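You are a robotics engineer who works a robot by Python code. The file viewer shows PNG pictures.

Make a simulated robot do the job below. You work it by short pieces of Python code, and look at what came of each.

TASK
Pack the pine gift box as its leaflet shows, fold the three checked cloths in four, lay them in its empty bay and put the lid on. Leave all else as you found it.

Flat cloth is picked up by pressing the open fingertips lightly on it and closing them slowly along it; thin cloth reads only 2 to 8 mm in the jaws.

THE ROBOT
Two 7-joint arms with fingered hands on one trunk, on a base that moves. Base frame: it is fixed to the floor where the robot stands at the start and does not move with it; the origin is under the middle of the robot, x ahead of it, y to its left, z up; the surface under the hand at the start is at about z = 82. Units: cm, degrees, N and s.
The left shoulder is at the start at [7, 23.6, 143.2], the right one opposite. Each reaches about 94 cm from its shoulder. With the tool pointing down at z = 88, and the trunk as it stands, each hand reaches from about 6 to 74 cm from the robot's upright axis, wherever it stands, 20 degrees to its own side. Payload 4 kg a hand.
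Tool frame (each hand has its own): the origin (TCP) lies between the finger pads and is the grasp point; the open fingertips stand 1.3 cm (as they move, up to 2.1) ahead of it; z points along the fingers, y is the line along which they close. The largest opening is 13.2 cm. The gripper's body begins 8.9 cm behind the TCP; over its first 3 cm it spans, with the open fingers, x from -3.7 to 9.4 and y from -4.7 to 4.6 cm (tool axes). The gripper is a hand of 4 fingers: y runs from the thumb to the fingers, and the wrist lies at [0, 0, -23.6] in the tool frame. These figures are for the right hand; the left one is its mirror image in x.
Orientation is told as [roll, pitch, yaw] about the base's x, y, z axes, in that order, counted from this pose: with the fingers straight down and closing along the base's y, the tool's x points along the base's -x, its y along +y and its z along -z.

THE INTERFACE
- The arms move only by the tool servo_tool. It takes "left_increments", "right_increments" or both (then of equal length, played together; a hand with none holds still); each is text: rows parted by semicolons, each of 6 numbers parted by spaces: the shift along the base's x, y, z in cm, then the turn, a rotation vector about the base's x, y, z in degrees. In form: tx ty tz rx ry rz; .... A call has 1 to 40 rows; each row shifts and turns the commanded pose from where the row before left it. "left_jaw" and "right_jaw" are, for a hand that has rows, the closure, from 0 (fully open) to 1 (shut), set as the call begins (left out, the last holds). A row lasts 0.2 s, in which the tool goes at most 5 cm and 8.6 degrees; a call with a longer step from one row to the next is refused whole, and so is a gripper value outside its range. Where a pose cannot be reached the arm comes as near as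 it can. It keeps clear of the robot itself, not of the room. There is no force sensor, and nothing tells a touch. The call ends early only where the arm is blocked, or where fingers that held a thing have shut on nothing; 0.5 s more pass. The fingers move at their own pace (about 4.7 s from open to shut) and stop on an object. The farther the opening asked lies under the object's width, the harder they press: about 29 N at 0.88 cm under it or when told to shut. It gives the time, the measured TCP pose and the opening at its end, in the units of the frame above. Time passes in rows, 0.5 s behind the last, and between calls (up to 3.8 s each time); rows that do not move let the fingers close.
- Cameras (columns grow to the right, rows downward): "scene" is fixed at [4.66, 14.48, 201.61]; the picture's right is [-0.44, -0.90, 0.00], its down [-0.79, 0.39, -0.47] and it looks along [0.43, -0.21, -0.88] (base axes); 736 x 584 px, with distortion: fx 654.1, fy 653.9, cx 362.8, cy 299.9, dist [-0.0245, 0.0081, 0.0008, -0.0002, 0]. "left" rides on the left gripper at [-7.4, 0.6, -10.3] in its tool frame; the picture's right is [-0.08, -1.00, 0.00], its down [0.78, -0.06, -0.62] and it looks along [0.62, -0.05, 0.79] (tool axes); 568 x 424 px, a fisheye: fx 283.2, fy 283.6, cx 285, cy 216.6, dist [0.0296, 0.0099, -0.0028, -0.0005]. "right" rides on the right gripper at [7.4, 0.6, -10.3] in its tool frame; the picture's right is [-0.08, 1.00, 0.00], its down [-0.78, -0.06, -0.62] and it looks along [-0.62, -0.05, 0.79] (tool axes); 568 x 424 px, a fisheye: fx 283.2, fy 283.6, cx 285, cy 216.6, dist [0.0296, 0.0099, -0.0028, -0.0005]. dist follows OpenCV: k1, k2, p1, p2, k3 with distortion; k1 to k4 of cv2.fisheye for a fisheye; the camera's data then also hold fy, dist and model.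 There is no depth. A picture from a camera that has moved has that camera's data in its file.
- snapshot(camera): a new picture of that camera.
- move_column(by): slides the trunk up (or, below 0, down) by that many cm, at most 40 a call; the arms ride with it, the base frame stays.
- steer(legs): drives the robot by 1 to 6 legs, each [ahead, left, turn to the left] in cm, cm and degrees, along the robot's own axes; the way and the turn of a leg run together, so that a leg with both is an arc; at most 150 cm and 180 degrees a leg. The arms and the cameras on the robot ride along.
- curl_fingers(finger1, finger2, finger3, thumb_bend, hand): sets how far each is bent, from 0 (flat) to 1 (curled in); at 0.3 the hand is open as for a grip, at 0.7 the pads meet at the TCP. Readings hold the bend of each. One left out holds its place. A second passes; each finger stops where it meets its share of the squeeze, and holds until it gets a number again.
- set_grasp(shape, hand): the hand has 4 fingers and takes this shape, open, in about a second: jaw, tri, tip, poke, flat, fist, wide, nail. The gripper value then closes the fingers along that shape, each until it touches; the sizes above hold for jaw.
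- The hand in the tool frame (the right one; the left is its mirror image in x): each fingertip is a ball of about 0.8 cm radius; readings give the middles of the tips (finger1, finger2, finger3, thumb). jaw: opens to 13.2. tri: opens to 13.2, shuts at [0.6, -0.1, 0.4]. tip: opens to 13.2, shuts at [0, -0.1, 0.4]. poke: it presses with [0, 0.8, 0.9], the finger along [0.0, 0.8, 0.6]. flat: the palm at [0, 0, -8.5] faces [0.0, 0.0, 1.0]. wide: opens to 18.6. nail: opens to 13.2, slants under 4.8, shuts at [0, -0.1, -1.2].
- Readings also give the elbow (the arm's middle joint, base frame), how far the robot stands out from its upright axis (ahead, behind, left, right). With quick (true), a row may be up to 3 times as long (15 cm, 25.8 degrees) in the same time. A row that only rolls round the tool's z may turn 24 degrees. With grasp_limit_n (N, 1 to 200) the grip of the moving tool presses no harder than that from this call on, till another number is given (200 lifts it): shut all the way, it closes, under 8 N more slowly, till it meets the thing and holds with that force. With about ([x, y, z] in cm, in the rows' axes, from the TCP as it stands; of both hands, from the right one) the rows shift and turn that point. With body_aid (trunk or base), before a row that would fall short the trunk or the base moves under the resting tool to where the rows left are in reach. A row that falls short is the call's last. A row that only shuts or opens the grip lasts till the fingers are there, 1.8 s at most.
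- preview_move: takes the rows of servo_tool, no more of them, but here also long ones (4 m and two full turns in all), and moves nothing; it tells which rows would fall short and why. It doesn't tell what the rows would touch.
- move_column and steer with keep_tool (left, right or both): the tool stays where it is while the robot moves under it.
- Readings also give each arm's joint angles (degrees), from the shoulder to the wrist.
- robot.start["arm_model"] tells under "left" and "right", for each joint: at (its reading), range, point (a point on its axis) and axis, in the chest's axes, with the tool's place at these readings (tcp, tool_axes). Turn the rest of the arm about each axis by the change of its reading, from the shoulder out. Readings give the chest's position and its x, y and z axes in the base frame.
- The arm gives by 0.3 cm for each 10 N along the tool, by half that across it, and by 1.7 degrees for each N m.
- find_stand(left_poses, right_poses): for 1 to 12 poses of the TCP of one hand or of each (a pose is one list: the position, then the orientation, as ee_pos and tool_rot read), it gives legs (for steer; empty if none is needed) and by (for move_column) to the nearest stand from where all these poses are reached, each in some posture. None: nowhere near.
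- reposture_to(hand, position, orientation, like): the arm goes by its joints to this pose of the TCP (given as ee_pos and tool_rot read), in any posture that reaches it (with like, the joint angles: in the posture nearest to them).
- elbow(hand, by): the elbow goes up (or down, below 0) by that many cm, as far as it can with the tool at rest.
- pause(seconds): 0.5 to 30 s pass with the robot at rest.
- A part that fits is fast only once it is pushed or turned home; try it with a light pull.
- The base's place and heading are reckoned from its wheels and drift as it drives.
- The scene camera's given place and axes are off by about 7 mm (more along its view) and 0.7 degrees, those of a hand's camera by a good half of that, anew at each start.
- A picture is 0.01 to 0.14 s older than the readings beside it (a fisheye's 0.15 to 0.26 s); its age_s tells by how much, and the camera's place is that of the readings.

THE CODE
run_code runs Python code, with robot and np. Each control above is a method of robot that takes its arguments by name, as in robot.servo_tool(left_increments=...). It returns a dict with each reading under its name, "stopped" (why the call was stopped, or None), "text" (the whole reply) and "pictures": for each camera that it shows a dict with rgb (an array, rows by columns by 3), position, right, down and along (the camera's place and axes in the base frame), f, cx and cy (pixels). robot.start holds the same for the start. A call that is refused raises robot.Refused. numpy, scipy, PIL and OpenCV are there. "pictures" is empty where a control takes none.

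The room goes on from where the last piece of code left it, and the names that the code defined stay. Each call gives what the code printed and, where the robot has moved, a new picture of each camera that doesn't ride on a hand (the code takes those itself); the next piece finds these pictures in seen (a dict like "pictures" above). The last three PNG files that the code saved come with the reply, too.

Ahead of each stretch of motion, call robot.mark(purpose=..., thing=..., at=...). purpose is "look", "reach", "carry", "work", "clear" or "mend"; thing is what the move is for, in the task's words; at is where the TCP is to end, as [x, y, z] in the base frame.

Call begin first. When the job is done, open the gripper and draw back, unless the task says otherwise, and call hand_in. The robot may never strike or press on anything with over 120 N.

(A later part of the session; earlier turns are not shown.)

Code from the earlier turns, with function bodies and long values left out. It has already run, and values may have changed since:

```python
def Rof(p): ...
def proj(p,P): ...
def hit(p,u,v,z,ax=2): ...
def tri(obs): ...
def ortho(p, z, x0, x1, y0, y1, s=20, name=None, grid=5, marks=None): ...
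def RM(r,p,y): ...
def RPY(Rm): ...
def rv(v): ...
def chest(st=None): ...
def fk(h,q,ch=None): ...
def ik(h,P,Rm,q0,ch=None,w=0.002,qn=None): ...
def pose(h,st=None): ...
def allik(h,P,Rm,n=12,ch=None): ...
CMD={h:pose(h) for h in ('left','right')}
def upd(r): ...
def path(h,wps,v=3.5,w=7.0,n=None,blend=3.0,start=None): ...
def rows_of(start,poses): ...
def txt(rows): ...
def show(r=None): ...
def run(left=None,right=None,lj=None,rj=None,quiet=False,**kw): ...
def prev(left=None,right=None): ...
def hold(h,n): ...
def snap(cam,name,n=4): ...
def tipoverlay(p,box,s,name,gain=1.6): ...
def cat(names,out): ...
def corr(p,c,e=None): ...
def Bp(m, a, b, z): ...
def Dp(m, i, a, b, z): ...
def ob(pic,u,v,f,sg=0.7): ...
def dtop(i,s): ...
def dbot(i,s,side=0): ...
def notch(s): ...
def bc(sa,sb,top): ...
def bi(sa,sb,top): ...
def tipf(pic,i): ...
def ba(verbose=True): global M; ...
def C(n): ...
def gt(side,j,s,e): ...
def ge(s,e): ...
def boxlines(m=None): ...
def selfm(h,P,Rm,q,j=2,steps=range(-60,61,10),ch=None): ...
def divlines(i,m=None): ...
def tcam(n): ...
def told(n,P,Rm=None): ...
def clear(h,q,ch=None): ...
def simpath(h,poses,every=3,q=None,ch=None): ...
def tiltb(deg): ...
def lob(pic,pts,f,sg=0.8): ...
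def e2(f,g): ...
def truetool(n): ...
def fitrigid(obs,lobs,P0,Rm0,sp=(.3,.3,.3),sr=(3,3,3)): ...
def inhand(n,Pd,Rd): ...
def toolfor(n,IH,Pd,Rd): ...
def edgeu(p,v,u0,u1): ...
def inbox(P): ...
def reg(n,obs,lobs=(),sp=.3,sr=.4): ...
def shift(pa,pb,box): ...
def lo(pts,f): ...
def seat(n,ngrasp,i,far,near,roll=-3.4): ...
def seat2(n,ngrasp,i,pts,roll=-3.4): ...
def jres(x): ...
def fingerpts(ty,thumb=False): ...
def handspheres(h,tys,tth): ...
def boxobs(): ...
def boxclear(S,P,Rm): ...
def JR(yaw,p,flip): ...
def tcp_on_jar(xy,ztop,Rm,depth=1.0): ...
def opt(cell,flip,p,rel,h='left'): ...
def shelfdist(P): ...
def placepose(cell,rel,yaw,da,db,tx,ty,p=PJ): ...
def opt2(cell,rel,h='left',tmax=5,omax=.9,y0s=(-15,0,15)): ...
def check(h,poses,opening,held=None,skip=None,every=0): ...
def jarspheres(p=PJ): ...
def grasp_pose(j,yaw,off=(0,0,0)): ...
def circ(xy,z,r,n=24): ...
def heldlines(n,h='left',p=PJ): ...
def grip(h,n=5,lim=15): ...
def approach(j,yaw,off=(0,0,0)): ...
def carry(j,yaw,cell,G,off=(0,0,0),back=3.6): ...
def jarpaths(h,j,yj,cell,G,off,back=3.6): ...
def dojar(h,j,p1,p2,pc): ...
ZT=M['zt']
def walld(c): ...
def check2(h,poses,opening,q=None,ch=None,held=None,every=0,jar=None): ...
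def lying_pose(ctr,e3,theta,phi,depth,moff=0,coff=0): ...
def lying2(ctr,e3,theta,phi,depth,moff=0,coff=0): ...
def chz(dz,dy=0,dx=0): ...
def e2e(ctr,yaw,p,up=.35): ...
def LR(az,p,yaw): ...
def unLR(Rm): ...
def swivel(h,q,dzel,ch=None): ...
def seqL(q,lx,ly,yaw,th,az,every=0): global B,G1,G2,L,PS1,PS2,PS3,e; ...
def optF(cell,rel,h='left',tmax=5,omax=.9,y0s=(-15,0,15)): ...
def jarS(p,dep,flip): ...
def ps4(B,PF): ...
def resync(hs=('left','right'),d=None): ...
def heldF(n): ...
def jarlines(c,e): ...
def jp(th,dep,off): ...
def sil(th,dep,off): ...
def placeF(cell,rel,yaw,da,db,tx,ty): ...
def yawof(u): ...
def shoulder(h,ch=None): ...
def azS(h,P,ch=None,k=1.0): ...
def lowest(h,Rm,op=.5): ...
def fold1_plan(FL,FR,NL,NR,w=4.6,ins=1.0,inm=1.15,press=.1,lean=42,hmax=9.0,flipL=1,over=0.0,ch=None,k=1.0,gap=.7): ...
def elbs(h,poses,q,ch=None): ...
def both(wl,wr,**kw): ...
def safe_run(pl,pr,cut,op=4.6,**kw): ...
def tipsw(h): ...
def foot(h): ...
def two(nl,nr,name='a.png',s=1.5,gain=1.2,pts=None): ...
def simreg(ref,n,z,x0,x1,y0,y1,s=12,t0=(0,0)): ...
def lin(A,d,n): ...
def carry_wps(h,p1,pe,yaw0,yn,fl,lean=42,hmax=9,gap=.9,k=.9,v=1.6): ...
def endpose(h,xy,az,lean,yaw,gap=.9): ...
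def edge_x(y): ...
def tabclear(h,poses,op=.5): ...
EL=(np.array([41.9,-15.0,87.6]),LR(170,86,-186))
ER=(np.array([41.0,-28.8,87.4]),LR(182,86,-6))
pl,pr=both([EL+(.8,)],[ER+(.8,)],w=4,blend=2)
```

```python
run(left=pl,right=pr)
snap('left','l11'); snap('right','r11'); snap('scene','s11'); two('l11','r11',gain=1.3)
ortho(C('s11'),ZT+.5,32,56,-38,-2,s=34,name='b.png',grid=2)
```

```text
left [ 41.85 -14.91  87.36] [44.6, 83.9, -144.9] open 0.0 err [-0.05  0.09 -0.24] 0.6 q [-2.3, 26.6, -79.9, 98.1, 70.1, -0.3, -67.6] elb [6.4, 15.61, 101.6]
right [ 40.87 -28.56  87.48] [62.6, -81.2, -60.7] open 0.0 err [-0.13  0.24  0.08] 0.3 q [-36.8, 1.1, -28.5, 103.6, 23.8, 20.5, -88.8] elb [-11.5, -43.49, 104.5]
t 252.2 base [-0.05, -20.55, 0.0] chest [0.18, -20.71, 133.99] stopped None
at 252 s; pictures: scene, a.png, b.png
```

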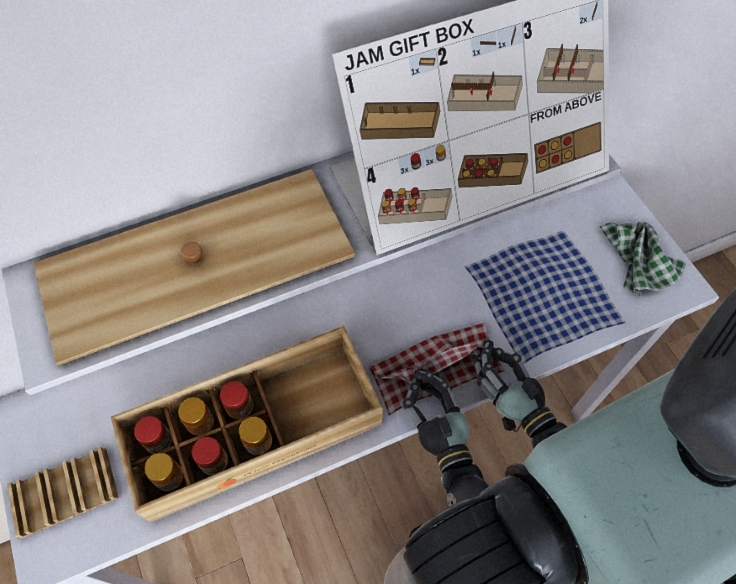

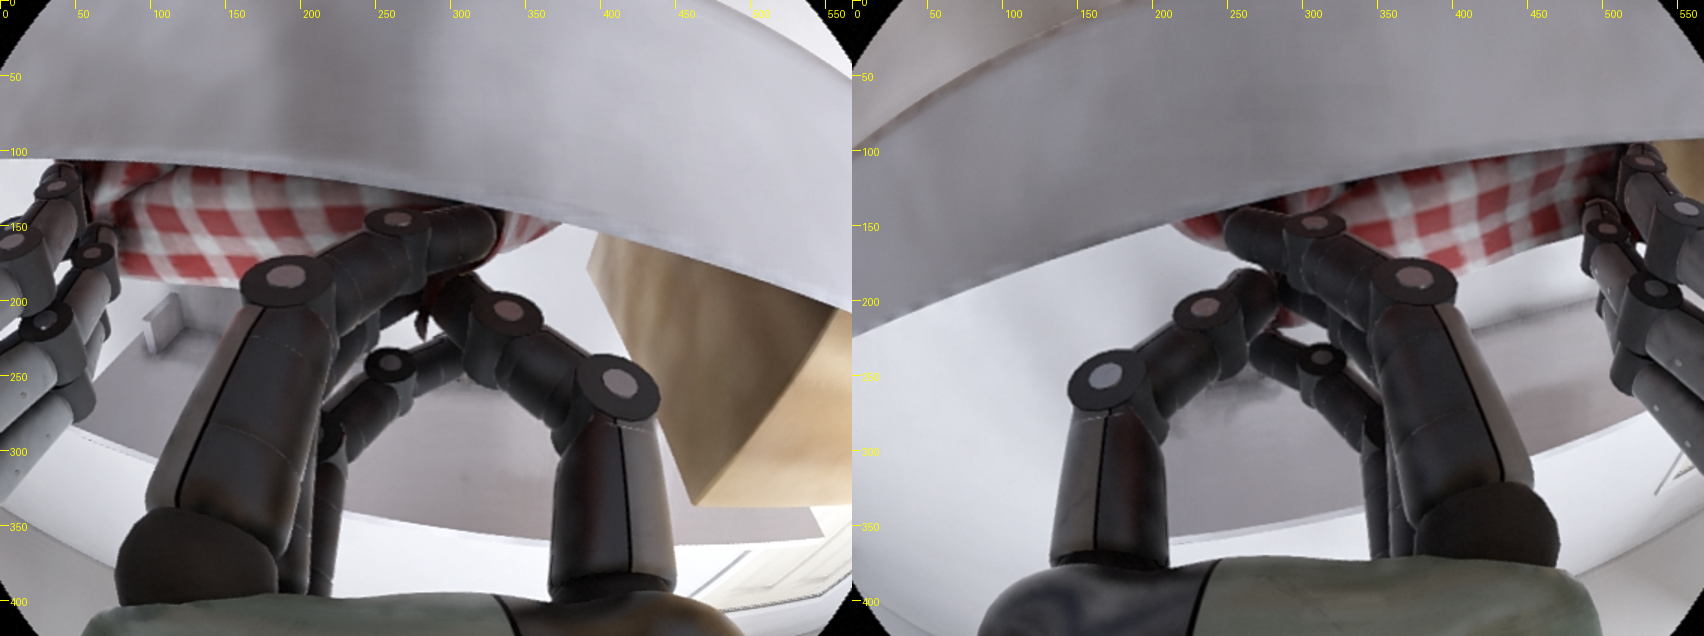

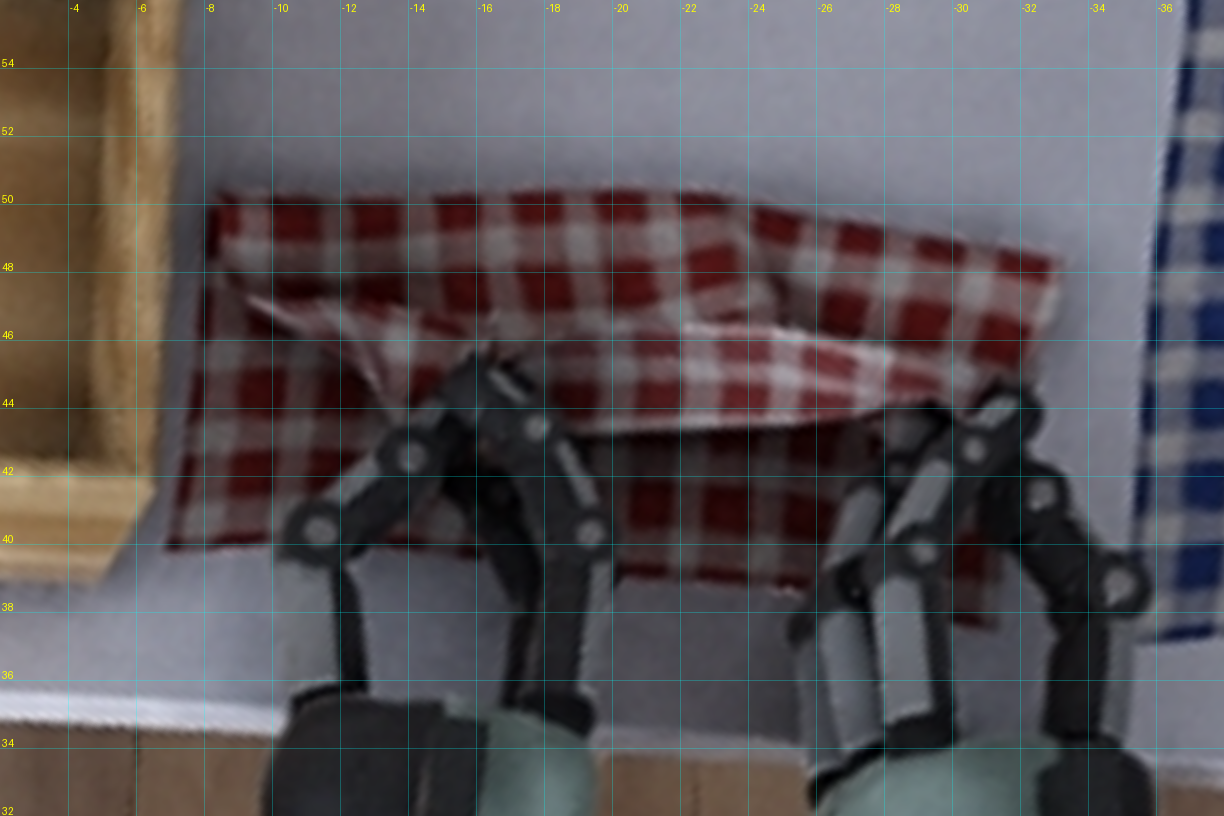

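```python
robot.mark(purpose='clear',thing='red cloth',at=[35,-14,91])
A,Bq=CMD['left'],CMD['right']
pl=[(A[0]+d,A[1]) for d in ([-.7,.5,-.1],[-1.4,.9,-.2],[-2.0,1.2,-.2],[-2.6,1.4,-.1],[-3.3,1.5,0],[-4.2,1.5,.4],[-5.2,1.5,1.0],[-6,1.5,1.6])]
pr=[(Bq[0]+d,Bq[1]) for d in ([-.7,-.4,-.1],[-1.4,-.7,-.2],[-2.0,-1.0,-.2],[-2.6,-1.2,-.1],[-3.3,-1.3,0],[-4.2,-1.3,.4],[-5.2,-1.3,1.0],[-6,-1.3,1.6])]
check2('left',pl,3.3); check2('right',pr,3.3); print(tabclear('left',pl,3.3),tabclear('right',pr,3.3))
run(left=pl,right=pr,lj=.72,rj=.72)
snap('scene','s12'); ortho(C('s12'),ZT+.5,32,56,-38,-2,s=34,name='b.png',grid=2)
```

```text
{'shelf': (31.2, 0), 'box': (2.3, 0), 'wall': (30.4, 0), 'table': (-3.7, 1), 'jars': (23.1, 2), 'ik': (0.0, 7), 'q6': (4, 7), 'lim': (9.2, 7)}
{'shelf': (31.2, 0), 'box': (18.1, 0), 'wall': (30.4, 0), 'table': (-3.8, 1), 'jars': (39.2, 0), 'ik': (0.0, 7), 'q6': (24, 7), 'lim': (20.5, 7)}
2.12 2.17
left [ 35.82 -13.34  88.96] [44.7, 84.0, -144.9] open 3.7 err [-0.08  0.16 -0.24] 0.4 q [-13.3, 29.7, -75.8, 105.7, 69.1, 7.3, -73.0] elb [0.5, 17.4, 103.1]
right [ 34.83 -29.96  89.1 ] [62.6, -81.2, -60.8] open 3.61 err [-0.17  0.14  0.1 ] 0.2 q [-46.3, 4.0, -29.0, 109.6, 23.9, 24.7, -89.4] elb [-16.1, -45.31, 108.08]
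t 254.7 base [-0.05, -20.55, 0.0] chest [0.09, -20.73, 134.01] stopped None
at 255 s; pictures: scene, b.png
```

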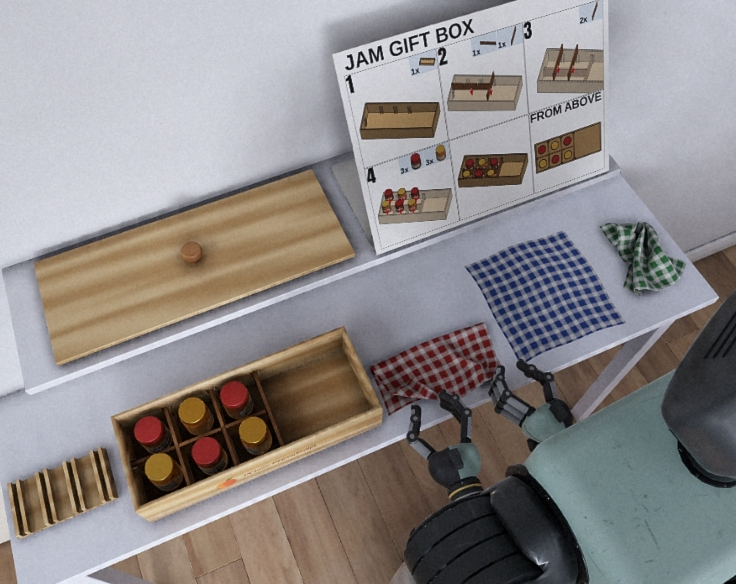

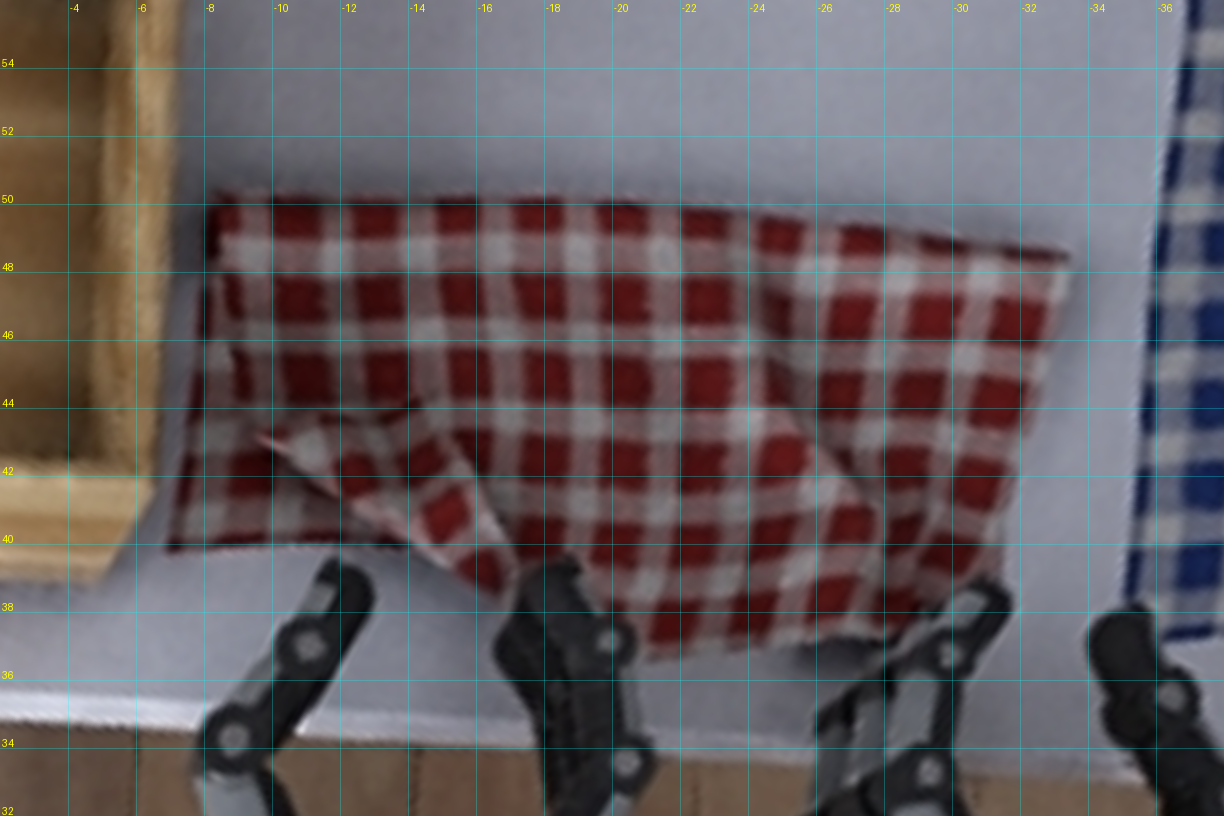

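```python
robot.mark(purpose='mend',thing='pleated corner of the red cloth',at=[39.5,-14,90])
wl=[([36.5,-13.5,91.5],LR(160,62,-184)),([40,-13.5,90.5],LR(150,32,-183))]
wr=[([35.5,-29,91.5],LR(200,62,-4)),([39.5,-26,90.5],LR(212,34,-3))]
pl,pr=both(wl,wr); q=check2('left',pl,2,every=3); q=check2('right',pr,2,every=3); print(tabclear('left',pl,3.3),tabclear('right',pr,3.3))
```

```text
0 [ 35.92 -13.5   89.29] [-13.  31. -76. 107.  68.   6. -73.] hb1.5-2.3 {'shelf': 33.5, 'box': 5.2, 'wall': 35.8, 'table': -1.7, 'lim': 15.8, 'jars': 24.5}
3 [ 36.25 -13.5   90.54] [-12.  38. -75. 122.  62. -13. -74.] hb1.5-2.3 {'shelf': 30.0, 'box': 4.8, 'wall': 35.2, 'table': 2.5, 'lim': 21.9, 'jars': 24.0}
6 [ 37.46 -13.5   91.22] [ -5.  42. -70. 134.  51. -44. -67.] hb1.52.3 {'shelf': 24.6, 'box': 3.4, 'wall': 33.4, 'table': 6.6, 'lim': 10.2, 'jars': 23.2}
9 [ 39.53 -13.5   90.63] [-14.  24. -24. 134. -34. -71. -22.] hb1.52.3 {'shelf': 19.2, 'box': 1.8, 'wall': 30.8, 'table': 6.4, 'lim': 10.2, 'jars': 22.3}
11 [ 40.  -13.5  90.5] [-21.  -7.  -4. 132. -52. -80. -40.] hb1.52.3 {'shelf': 18.0, 'box': 1.6, 'wall': 30.3, 'table': 6.4, 'lim': 12.3, 'jars': 22.1}
{'shelf': (18.0, 11), 'box': (1.6, 10), 'wall': (30.3, 11), 'table': (-1.7, 0), 'jars': (22.1, 11), 'ik': (0.0, 11), 'q6': (80, 11), 'lim': (8.8, 8)}
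0 [ 35.02 -30.06  89.09] [-46.   4. -29. 110.  24.  23. -89.] hb-1.52.3 {'shelf': 33.6, 'box': 20.7, 'wall': 35.7, 'table': -1.8, 'lim': 20.0, 'jars': 41.7}
3 [ 35.27 -29.51  90.34] [-48.   9. -28. 124.  18.  -0. -85.] hb-1.52.3 {'shelf': 30.1, 'box': 20.3, 'wall': 35.2, 'table': 2.3, 'lim': 17.6, 'jars': 41.4}
6 [ 36.35 -28.37  91.24] [-43.  12. -25. 135.  11. -34. -76.] hb-1.52.3 {'shelf': 24.8, 'box': 19.3, 'wall': 33.6, 'table': 6.8, 'lim': 9.3, 'jars': 40.4}
9 [ 38.9  -26.45  90.65] [-28.   4. -24. 134.   7. -69. -74.] hb-1.52.3 {'shelf': 19.0, 'box': 17.0, 'wall': 30.7, 'table': 6.5, 'lim': 9.9, 'jars': 38.0}
11 [ 39.5 -26.   90.5] [-24.   1. -23. 132.   6. -76. -74.] hb-1.52.3 {'shelf': 17.7, 'box': 16.5, 'wall': 30.1, 'table': 6.4, 'lim': 11.5, 'jars': 37.4}
{'shelf': (17.7, 11), 'box': (16.5, 11), 'wall': (30.1, 11), 'table': (-1.8, 0), 'jars': (37.4, 11), 'ik': (0.0, 11), 'q6': (76, 11), 'lim': (8.3, 7)}
4.08 4.07
at 255 s; pictures: none, as the robot has not moved
```

```python
wl=[([36.5,-13.5,91.5],LR(160,62,-184)),([40.5,-14,89.5],LR(156,30,-183))]
wr=[([35.5,-29,91.5],LR(200,62,-4)),([39.8,-27.5,89.5],LR(210,30,-3))]
pl,pr=both(wl,wr); check2('left',pl,3); check2('right',pr,3)
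run(left=pl,right=pr)
snap('left','l13'); snap('right','r13'); snap('scene','s13'); two('l13','r13',gain=1.2)
ortho(C('l13'),ZT+.7,32,52,-30,-2,s=40,name='b.png',grid=2)
ortho(C('r13'),ZT+.7,32,52,-36,-2,s=36,name='c.png',grid=2)
```

```text
{'shelf': (18.1, 12), 'box': (1.7, 10), 'wall': (29.7, 12), 'table': (-1.7, 0), 'jars': (22.5, 12), 'ik': (0.0, 12), 'q6': (81, 12), 'lim': (10.4, 8)}
{'shelf': (17.4, 12), 'box': (17.6, 12), 'wall': (29.6, 12), 'table': (-1.8, 0), 'jars': (38.4, 12), 'ik': (0.0, 12), 'q6': (81, 12), 'lim': (8.6, 7)}
left [ 40.55 -13.86  89.22] [11.5, 27.7, -179.8] open 3.72 err [ 0.05  0.14 -0.28] 0.4 q [-14.9, 15.6, -29.9, 130.6, -1.0, -80.5, -57.2] elb [1.01, 10.6, 100.6]
right [ 39.67 -27.3   89.56] [17.4, -25.2, -6.8] open 3.61 err [-0.13  0.2   0.06] 0.4 q [-20.8, 6.3, -27.3, 131.9, 15.3, -79.9, -76.4] elb [-2.61, -46.7, 100.61]
t 258.5 base [-0.05, -20.54, 0.0] chest [0.25, -20.77, 134.03] stopped None
at 259 s; pictures: scene, a.png, b.png, c.png
```

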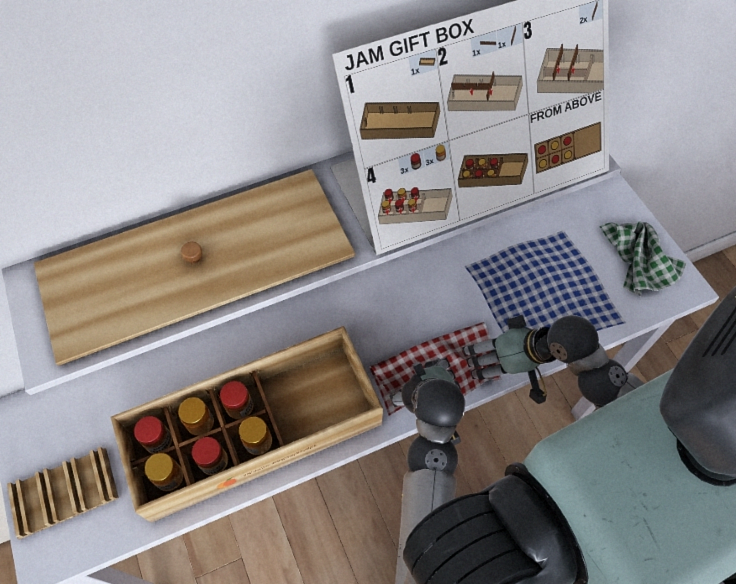

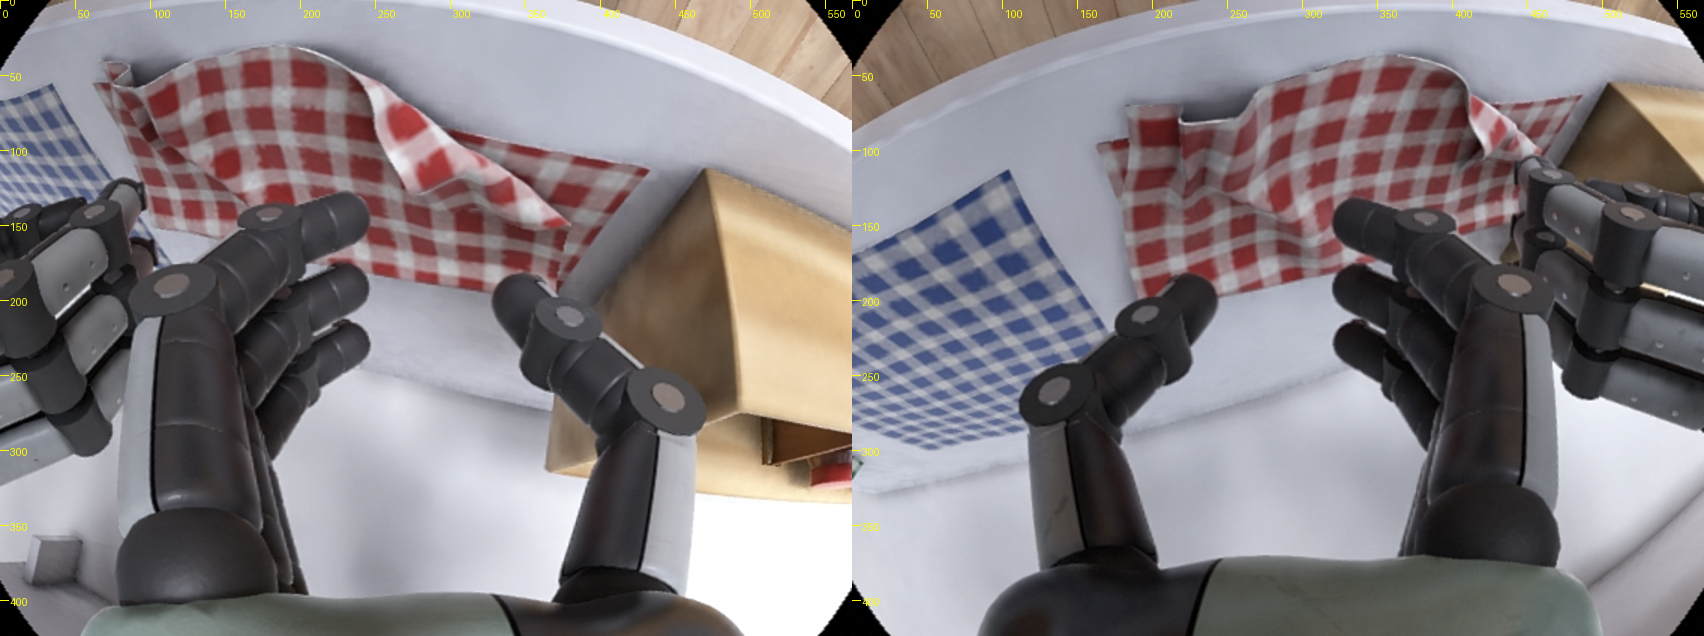

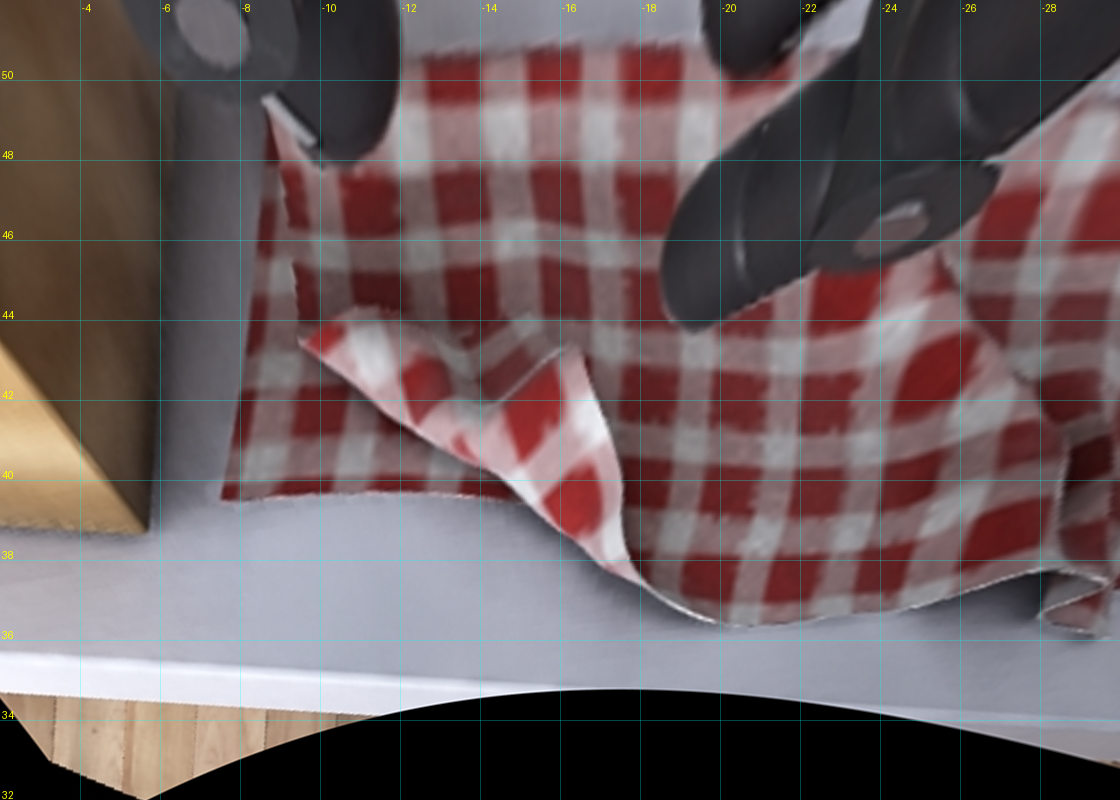

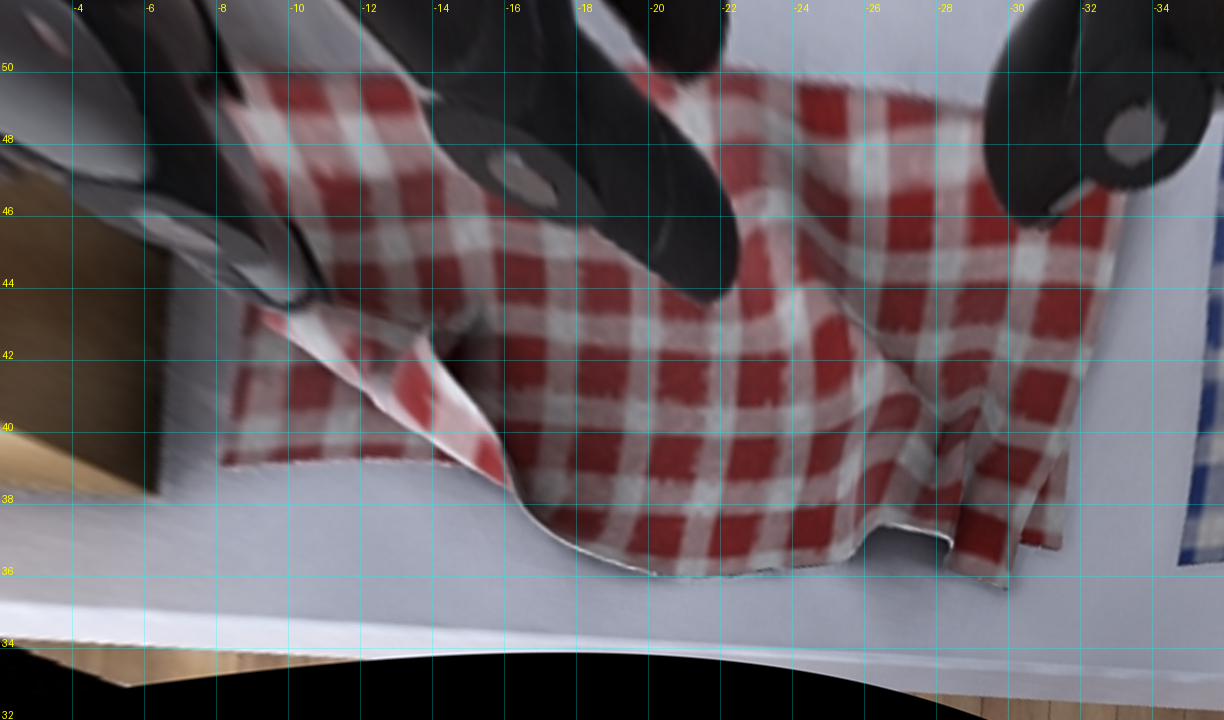

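```python
print(tri([(C('l13'),273.5,128),(C('r13'),419.5,106.5)]))
def tipto(h,X,Rm,i=0,ty=.8):
    loc=np.array([[-2.3 if h=='left' else 2.3,ty,.5],[0,ty,.5],[2.3 if h=='left' else -2.3,ty,.5],[0,-ty-.2,.4]][i])
    return np.array(X,float)-Rm@loc,Rm
for az,yw in ((165,-183),(175,-200),(180,-215)):
    R1=LR(160,28,-185); R2=LR(az,32,yw)
    sw=[tipto('left',[43.6,-18.6,ZT+3.2],R1,ty=1.1)+(2.5,),tipto('left',[43.4,-18.2,ZT+1.65],R1,ty=1.1)+(1.2,),tipto('left',[41.3,-14.8,ZT+1.55],R1,ty=1.1)+(1.2,),tipto('left',[39.2,-12.4,ZT+1.45],R2,ty=1.1)+(1.2,),tipto('left',[36.8,-10.0,ZT+1.3],R2,ty=1.1)+(1.2,),tipto('left',[35.5,-10.5,ZT+4.5],R2,ty=1.1)+(2,)]
    pl=path('left',sw,blend=2); q=check2('left',pl,.7); print(np.round(q),len(pl))
```

```text
(array([ 41.08, -15.82,  84.71]), [0.09, 0.09])
{'shelf': (14.8, 3), 'box': (-0.9, 11), 'wall': (24.7, 4), 'table': (0.6, 11), 'jars': (18.9, 13), 'ik': (0.0, 16), 'q6': (81, 3), 'lim': (9.1, 16)}
[-10.  39. -48. 135.  19. -74. -52.] 17
{'shelf': (14.8, 3), 'box': (-0.8, 12), 'wall': (24.7, 4), 'table': (0.6, 11), 'jars': (19.9, 13), 'ik': (0.0, 16), 'q6': (83, 16), 'lim': (10.1, 16)}
[ 25.  47. -83. 134.  14. -83. -37.] 17
{'shelf': (14.8, 3), 'box': (0.0, 15), 'wall': (24.8, 3), 'table': (0.6, 10), 'jars': (21.1, 15), 'ik': (0.0, 18), 'q6': (88, 18), 'lim': (11.2, 18)}
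[ 25.  44. -80. 133.   0. -88. -42.] 19
at 259 s; pictures: none, as the robot has not moved
```

```python
R1=LR(162,28,-187); R2=LR(172,32,-200)
sw=[tipto('left',[42.9,-18.8,ZT+3.6],R1,ty=1.1)+(2.0,),tipto('left',[42.7,-18.5,ZT+1.85],R1,ty=1.1)+(1.0,),tipto('left',[41.0,-15.6,ZT+1.75],R1,ty=1.1)+(1.1,),tipto('left',[39.2,-13.3,ZT+1.65],R2,ty=1.1)+(1.1,),tipto('left',[37.2,-11.9,ZT+1.5],R2,ty=1.1)+(1.1,),tipto('left',[36.5,-12.8,ZT+5],R2,ty=1.1)+(2,)]
pl=path('left',sw,blend=2); q=check2('left',pl,.7); print(np.round(q),len(pl), min(np.linalg.norm(p[0]-CMD['right'][0]) for p in pl))
pr=path('right',[(CMD['right'][0]+[0,-3,0],None)],n=4)
robot.mark(purpose='mend',thing='dog-ear of the red cloth',at=list(np.round(pl[-1][0],1)))
run(left=pl,right=pr,lj=.95)
snap('left','l14'); snap('right','r14'); snap('scene','s14'); two('l14','r14',gain=1.2)
ortho(C('r14'),ZT+.7,32,52,-36,-2,s=36,name='c.png',grid=2)
```

```text
{'shelf': (15.2, 4), 'box': (0.3, 13), 'wall': (25.3, 4), 'table': (0.8, 11), 'jars': (21.3, 13), 'ik': (0.0, 16), 'q6': (84, 16), 'lim': (11.6, 16)}
[ 19.  43. -75. 132.  12. -84. -42.] 17 11.315322303797078
left [ 38.42 -12.36  88.7 ] [-7.2, 31.0, 158.4] open 0.7 err [ 0.02  0.1  -0.3 ] 0.5 q [20.4, 42.8, -76.2, 132.4, 10.0, -84.4, -38.6] elb [17.4, 24.1, 108.51]
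right [ 39.7  -30.21  89.5 ] [17.4, -25.1, -6.8] open 3.61 err [-0.1   0.29  0.  ] 0.3 q [-26.9, -7.7, -14.3, 133.4, 9.2, -80.2, -90.3] elb [-5.7, -38.9, 102.11]
t 262.9 base [-0.05, -20.54, 0.0] chest [0.28, -20.68, 134.01] stopped None
at 263 s; pictures: scene, a.png, c.png
```

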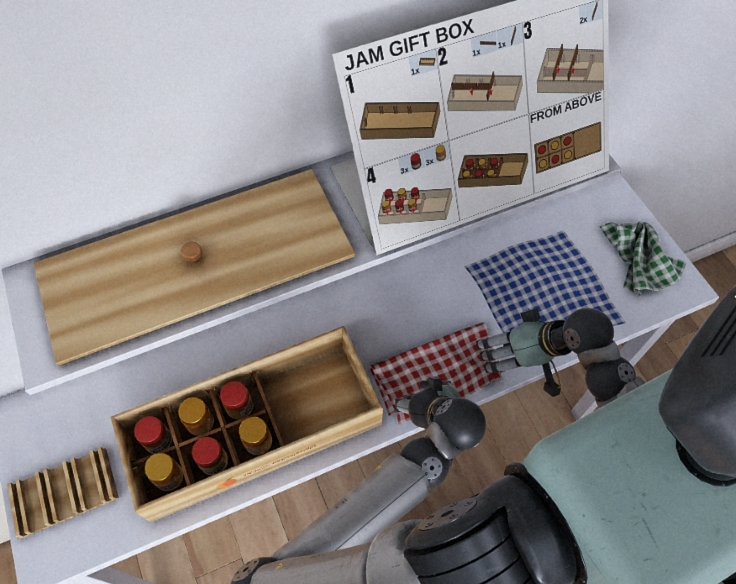

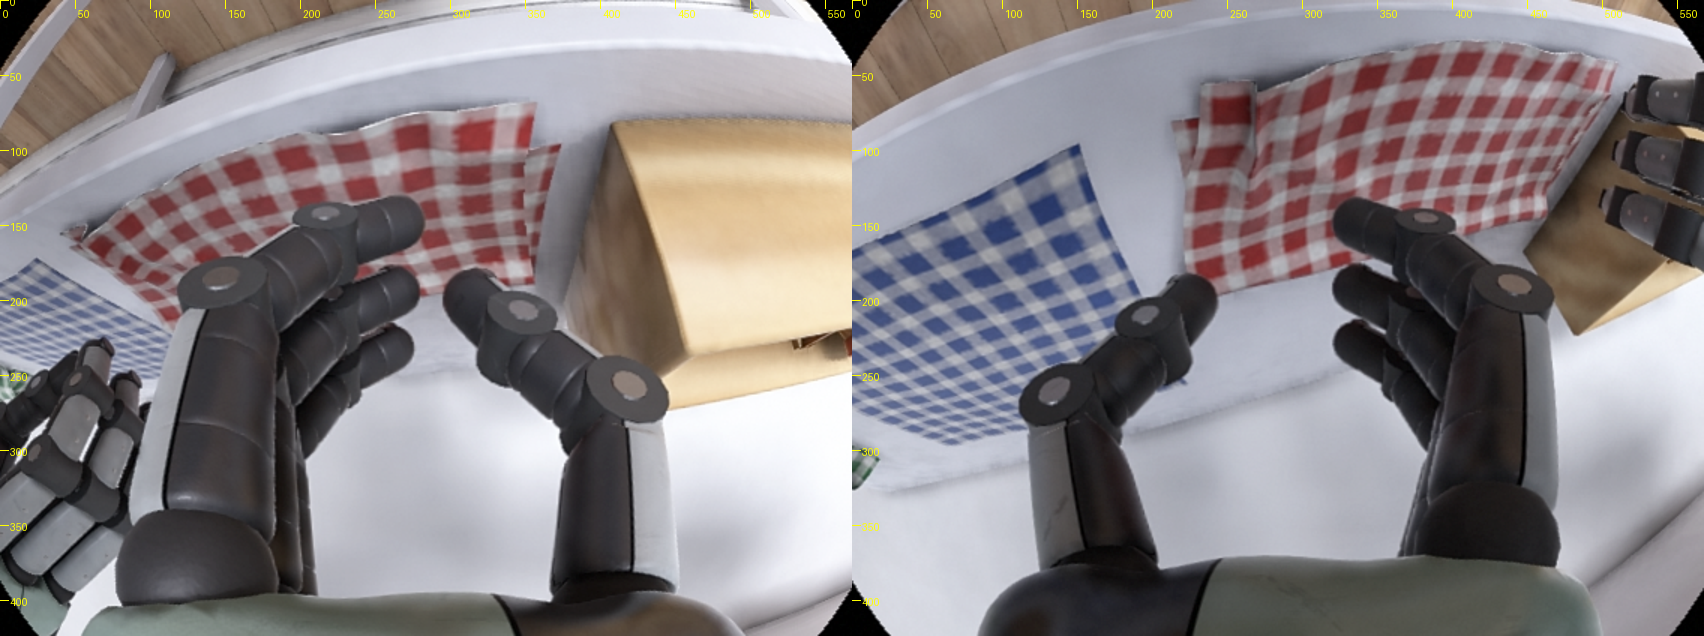

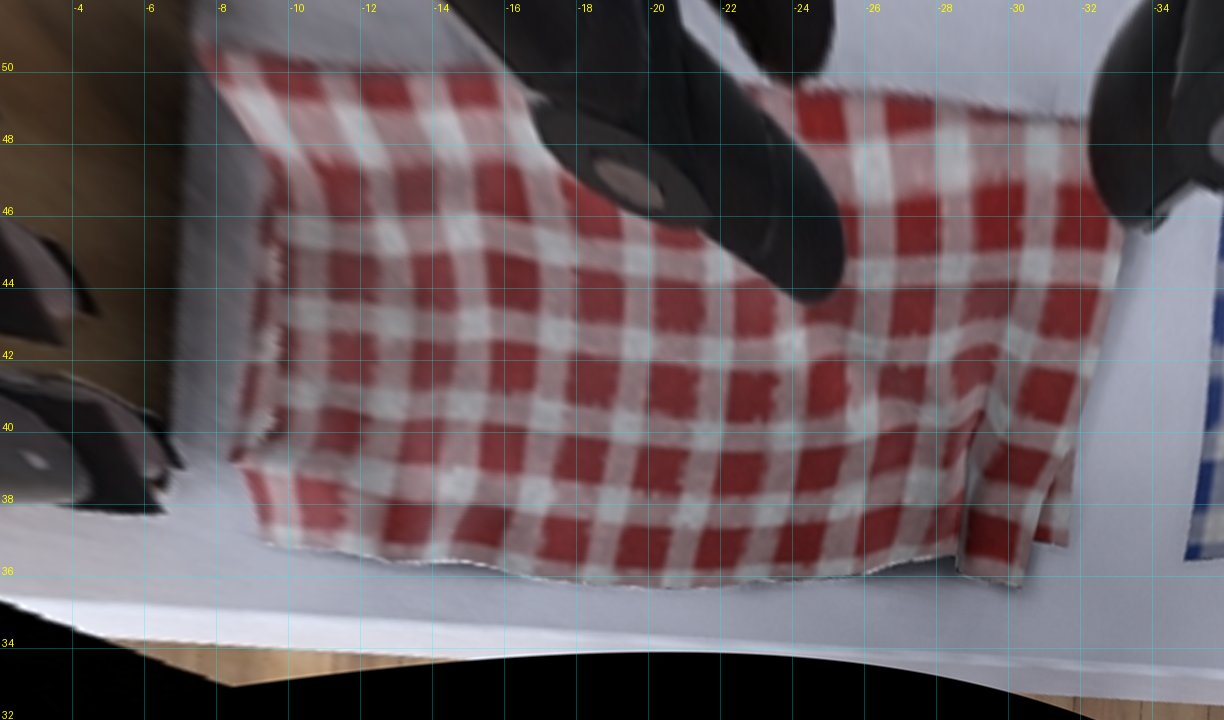

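```python
yw=-185.5
V=LR(180,0,yw); Vt=rv([-1.3,0,0])@V
wl=[([40.8,-18.5,88],LR(158,14,yw-3)),([42.6,-20.4,85.6],Vt,2)]
pl=path('left',wl); q=check2('left',pl,7,every=2)
for dz in (0,6,11):
    print('== trunk',dz); ch=chz(dz); q1,_=ik('left',*pl[-1],q,ch)
    ps=path('left',[([45,-20.6,84],V),([44.5,-20.6,92],LR(165,8,yw)),([43.5,-18,103],LR(165,15,yw)),([44.5,-3,105],LR(175,15,-183)),([47,-1.5,96],LR(170,12,-183)),([47.5,6,92],LR(130,20,-183)),([48,8.5,88],LR(120,25,-183))],start=pl[-1])
    check2('left',ps,.6,q=q1,ch=ch,every=4)
```

```text
0 [ 38.5  -12.72  88.96] [ 16.  41. -71. 132.  11. -85. -44.] hb1.5-2.3 {'shelf': 20.2, 'box': 1.4, 'wall': 32.5, 'table': 3.9, 'lim': 12.0, 'jars': 22.2}
2 [ 39.33 -14.81  88.61] [  4.  27. -54. 128.  16. -91. -61.] hb1.5-2.3 {'shelf': 18.6, 'box': 3.1, 'wall': 31.6, 'table': 4.0, 'lim': 16.1, 'jars': 23.8}
4 [ 40.73 -17.93  87.78] [   3.   11.  -45.  119.   18. -100.  -71.] j6 {'shelf': 13.1, 'box': 5.6, 'wall': 29.6, 'table': 3.8, 'lim': 14.6, 'jars': 26.3}
6 [ 42.1  -19.87  86.26] [   7.    2.  -40.  107.   19. -108.  -74.] j6 {'shelf': 8.1, 'box': 7.5, 'wall': 27.4, 'table': 2.5, 'lim': 7.4, 'jars': 28.0}
8 [ 42.6 -20.4  85.6] [   9.   -1.  -39.  102.   19. -110.  -74.] j6 {'shelf': 6.7, 'box': 8.0, 'wall': 26.2, 'table': 1.9, 'lim': 5.3, 'jars': 28.6}
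{'shelf': (6.7, 8), 'box': (1.4, 0), 'wall': (26.2, 8), 'table': (1.9, 8), 'jars': (22.2, 0), 'ik': (0.0, 8), 'q6': (110, 8), 'lim': (5.3, 8)}
== trunk 0
0 [ 43.04 -20.44  85.31] [   9.   -1.  -39.  101.   19. -109.  -75.] j6 {'shelf': 6.5, 'box': 8.5, 'wall': 25.8, 'table': 1.7, 'lim': 5.8, 'jars': 29.0}
4 [ 44.42 -20.22  92.61] [  13.    3.  -42.  112.   18. -114.  -70.] j6 {'shelf': 6.2, 'box': 9.7, 'wall': 25.3, 'table': 8.8, 'lim': 1.1, 'jars': 29.4}
8 [ 43.73 -15.04 103.13] [   5.    2.  -29.  131.    0. -115.  -66.] hb1.5-2.3 {'shelf': 7.6, 'box': 13.3, 'wall': 26.3, 'table': 19.1, 'lim': 0.0, 'jars': 28.7}
12 [ 44.94  -3.52 103.09] [   0.    1.  -10.  135.    0. -115.  -83.] hb1.52.3 {'shelf': 7.5, 'box': 10.2, 'wall': 25.8, 'table': 19.0, 'lim': 0.0, 'jars': 20.0}
16 [47.3   2.9  93.57] [   3.  -10.   12.  122.    4. -113. -109.] j6 {'shelf': 6.8, 'box': 4.3, 'wall': 23.8, 'table': 9.7, 'lim': 2.4, 'jars': 8.0}
20 [48.   8.5 88. ] [  13.  -18.   36.  109.    9. -111. -136.] j6 {'shelf': 8.3, 'box': -0.6, 'wall': 23.5, 'table': 4.0, 'lim': 3.8, 'jars': -0.6}
{'shelf': (5.1, 3), 'box': (-0.6, 20), 'wall': (23.5, 20), 'table': (1.7, 0), 'jars': (-0.6, 20), 'ik': (4.7, 11), 'q6': (115, 15), 'lim': (0.0, 5)}
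== trunk 6
0 [ 43.04 -20.44  85.31] [   6.   -2.  -37.   93.   18. -100.  -76.] j6 {'shelf': 6.5, 'box': 8.5, 'wall': 25.8, 'table': 1.7, 'lim': 15.4, 'jars': 29.0}
4 [ 44.42 -20.22  92.61] [   9.    3.  -42.  106.   19. -104.  -72.] j6 {'shelf': 6.2, 'box': 9.7, 'wall': 25.3, 'table': 8.8, 'lim': 10.6, 'jars': 29.4}
8 [ 43.73 -15.04 103.13] [   5.    3.  -30.  126.    1. -115.  -65.] hb1.5-2.3 {'shelf': 6.6, 'box': 13.3, 'wall': 26.3, 'table': 19.1, 'lim': 0.0, 'jars': 28.7}
12 [ 44.94  -3.52 103.09] [  -0.    1.  -10.  130.    0. -115.  -83.] hb1.52.3 {'shelf': 6.2, 'box': 10.2, 'wall': 25.8, 'table': 19.0, 'lim': 0.0, 'jars': 20.0}
16 [47.3   2.9  93.57] [  -1.  -13.   14.  116.    3. -103. -111.] j6 {'shelf': 6.8, 'box': 4.3, 'wall': 23.8, 'table': 9.7, 'lim': 10.2, 'jars': 8.0}
20 [48.   8.5 88. ] [  13.  -20.   43.  101.    4. -102. -137.] j6 {'shelf': 8.3, 'box': -0.6, 'wall': 23.5, 'table': 4.0, 'lim': 2.6, 'jars': -0.6}
{'shelf': (5.1, 3), 'box': (-0.6, 20), 'wall': (23.5, 20), 'table': (1.7, 0), 'jars': (-0.6, 20), 'ik': (0.8, 11), 'q6': (115, 12), 'lim': (0.0, 8)}
== trunk 11
0 [ 43.04 -20.44  85.31] [  5.  -4. -34.  86.  16. -91. -77.] j6 {'shelf': 6.5, 'box': 8.5, 'wall': 25.8, 'table': 1.7, 'lim': 18.9, 'jars': 29.0}
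4 [ 44.42 -20.22  92.61] [  6.   2. -40. 100.  18. -96. -73.] j6 {'shelf': 6.2, 'box': 9.7, 'wall': 25.3, 'table': 8.8, 'lim': 18.7, 'jars': 29.4}
8 [ 43.73 -15.04 103.13] [   6.   11.  -39.  121.   19. -107.  -72.] hb1.5-2.3 {'shelf': 6.6, 'box': 13.3, 'wall': 26.3, 'table': 19.1, 'lim': 7.9, 'jars': 28.7}
12 [ 44.94  -3.52 103.09] [  -1.   12.  -21.  125.   23. -107.  -91.] hb1.52.3 {'shelf': 6.1, 'box': 10.2, 'wall': 25.8, 'table': 19.0, 'lim': 7.7, 'jars': 20.0}
16 [47.3   2.9  93.57] [  -2.  -11.   10.  109.   20.  -95. -125.] j6 {'shelf': 6.8, 'box': 4.3, 'wall': 23.8, 'table': 9.7, 'lim': 11.9, 'jars': 8.0}
20 [48.   8.5 88. ] [  13.  -20.   43.   94.   15.  -95. -148.] j6 {'shelf': 8.3, 'box': -0.6, 'wall': 23.5, 'table': 4.0, 'lim': 3.4, 'jars': -0.6}
{'shelf': (5.1, 3), 'box': (-0.6, 20), 'wall': (23.5, 20), 'table': (1.7, 0), 'jars': (-0.6, 20), 'ik': (0.0, 20), 'q6': (109, 11), 'lim': (3.2, 19)}
at 263 s; pictures: none, as the robot has not moved
```

```python
robot.mark(purpose='reach',thing='middle of the half-folded red cloth',at=[42.6,-20.5,84])
wl=[([40.8,-18.5,88.3],LR(158,14,yw-3)),([42.5,-20.55,85.8],Vt,2),([42.5,-20.55,84.2],Vt,.8)]
pl=path('left',wl,blend=2); pr=path('right',[([41,-40,92],LR(190,32,-4))],n=6); check2('right',pr,3.6)
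run(left=pl,right=pr,lj=.47); print(tipsw('left'))
snap('left','l15'); snap('right','r15')
robot.mark(purpose='work',thing='even the edges of the red cloth',at=[44.8,-20.75,84])
run(left=lin(CMD['left'],[2.3,-.2,0],5))
snap('left','l16'); snap('right','r16'); two('l15','l16',gain=1.2)
ortho(C('r15'),ZT+.7,32,54,-36,-4,s=26,name='b.png',grid=2); ortho(C('r16'),ZT+.7,32,54,-36,-4,s=26,name='c.png',grid=2)
```

```text
{'shelf': (15.5, 5), 'box': (20.9, 0), 'wall': (27.6, 5), 'table': (5.4, 0), 'jars': (41.7, 0), 'ik': (0.0, 5), 'q6': (81, 3), 'lim': (5.7, 5)}
left [ 42.5  -20.4   83.98] [1.1, -0.1, 174.7] open 6.93 err [ 0.    0.15 -0.22] 0.4 q [7.6, -0.6, -38.9, 101.1, 17.8, -107.5, -73.6] elb [14.08, 0.51, 99.9]
right [ 40.91 -39.82  92.07] [8.8, -30.9, -6.4] open 3.61 err [-0.09  0.18  0.07] 0.2 q [-27.1, -3.5, -6.5, 139.0, 11.7, -80.3, -95.6] elb [-5.89, -41.79, 101.79]
t 265.9 base [-0.05, -20.54, 0.0] chest [0.28, -20.82, 134.01] stopped None
[[ 39.76 -24.52  83.54]
 [ 42.11 -24.71  83.52]
 [ 44.36 -24.9   83.59]
 [ 42.86 -15.98  83.54]]
left [ 44.76 -20.65  84.01] [1.2, -0.1, 174.7] open 6.93 err [-0.04  0.1  -0.19] 0.3 q [10.0, -2.7, -36.8, 97.1, 17.1, -106.8, -75.0] elb [15.61, -0.71, 100.38]
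right [ 40.91 -39.83  92.07] [8.8, -30.9, -6.4] open 3.61 err [-0.09  0.17  0.07] 0.2 q [-27.1, -3.5, -6.5, 139.0, 11.7, -80.2, -95.6] elb [-5.9, -41.88, 101.8]
t 267.4 base [-0.05, -20.55, 0.0] chest [0.3, -20.83, 134.01] stopped None
at 267 s; pictures: scene, a.png, b.png, c.png
```

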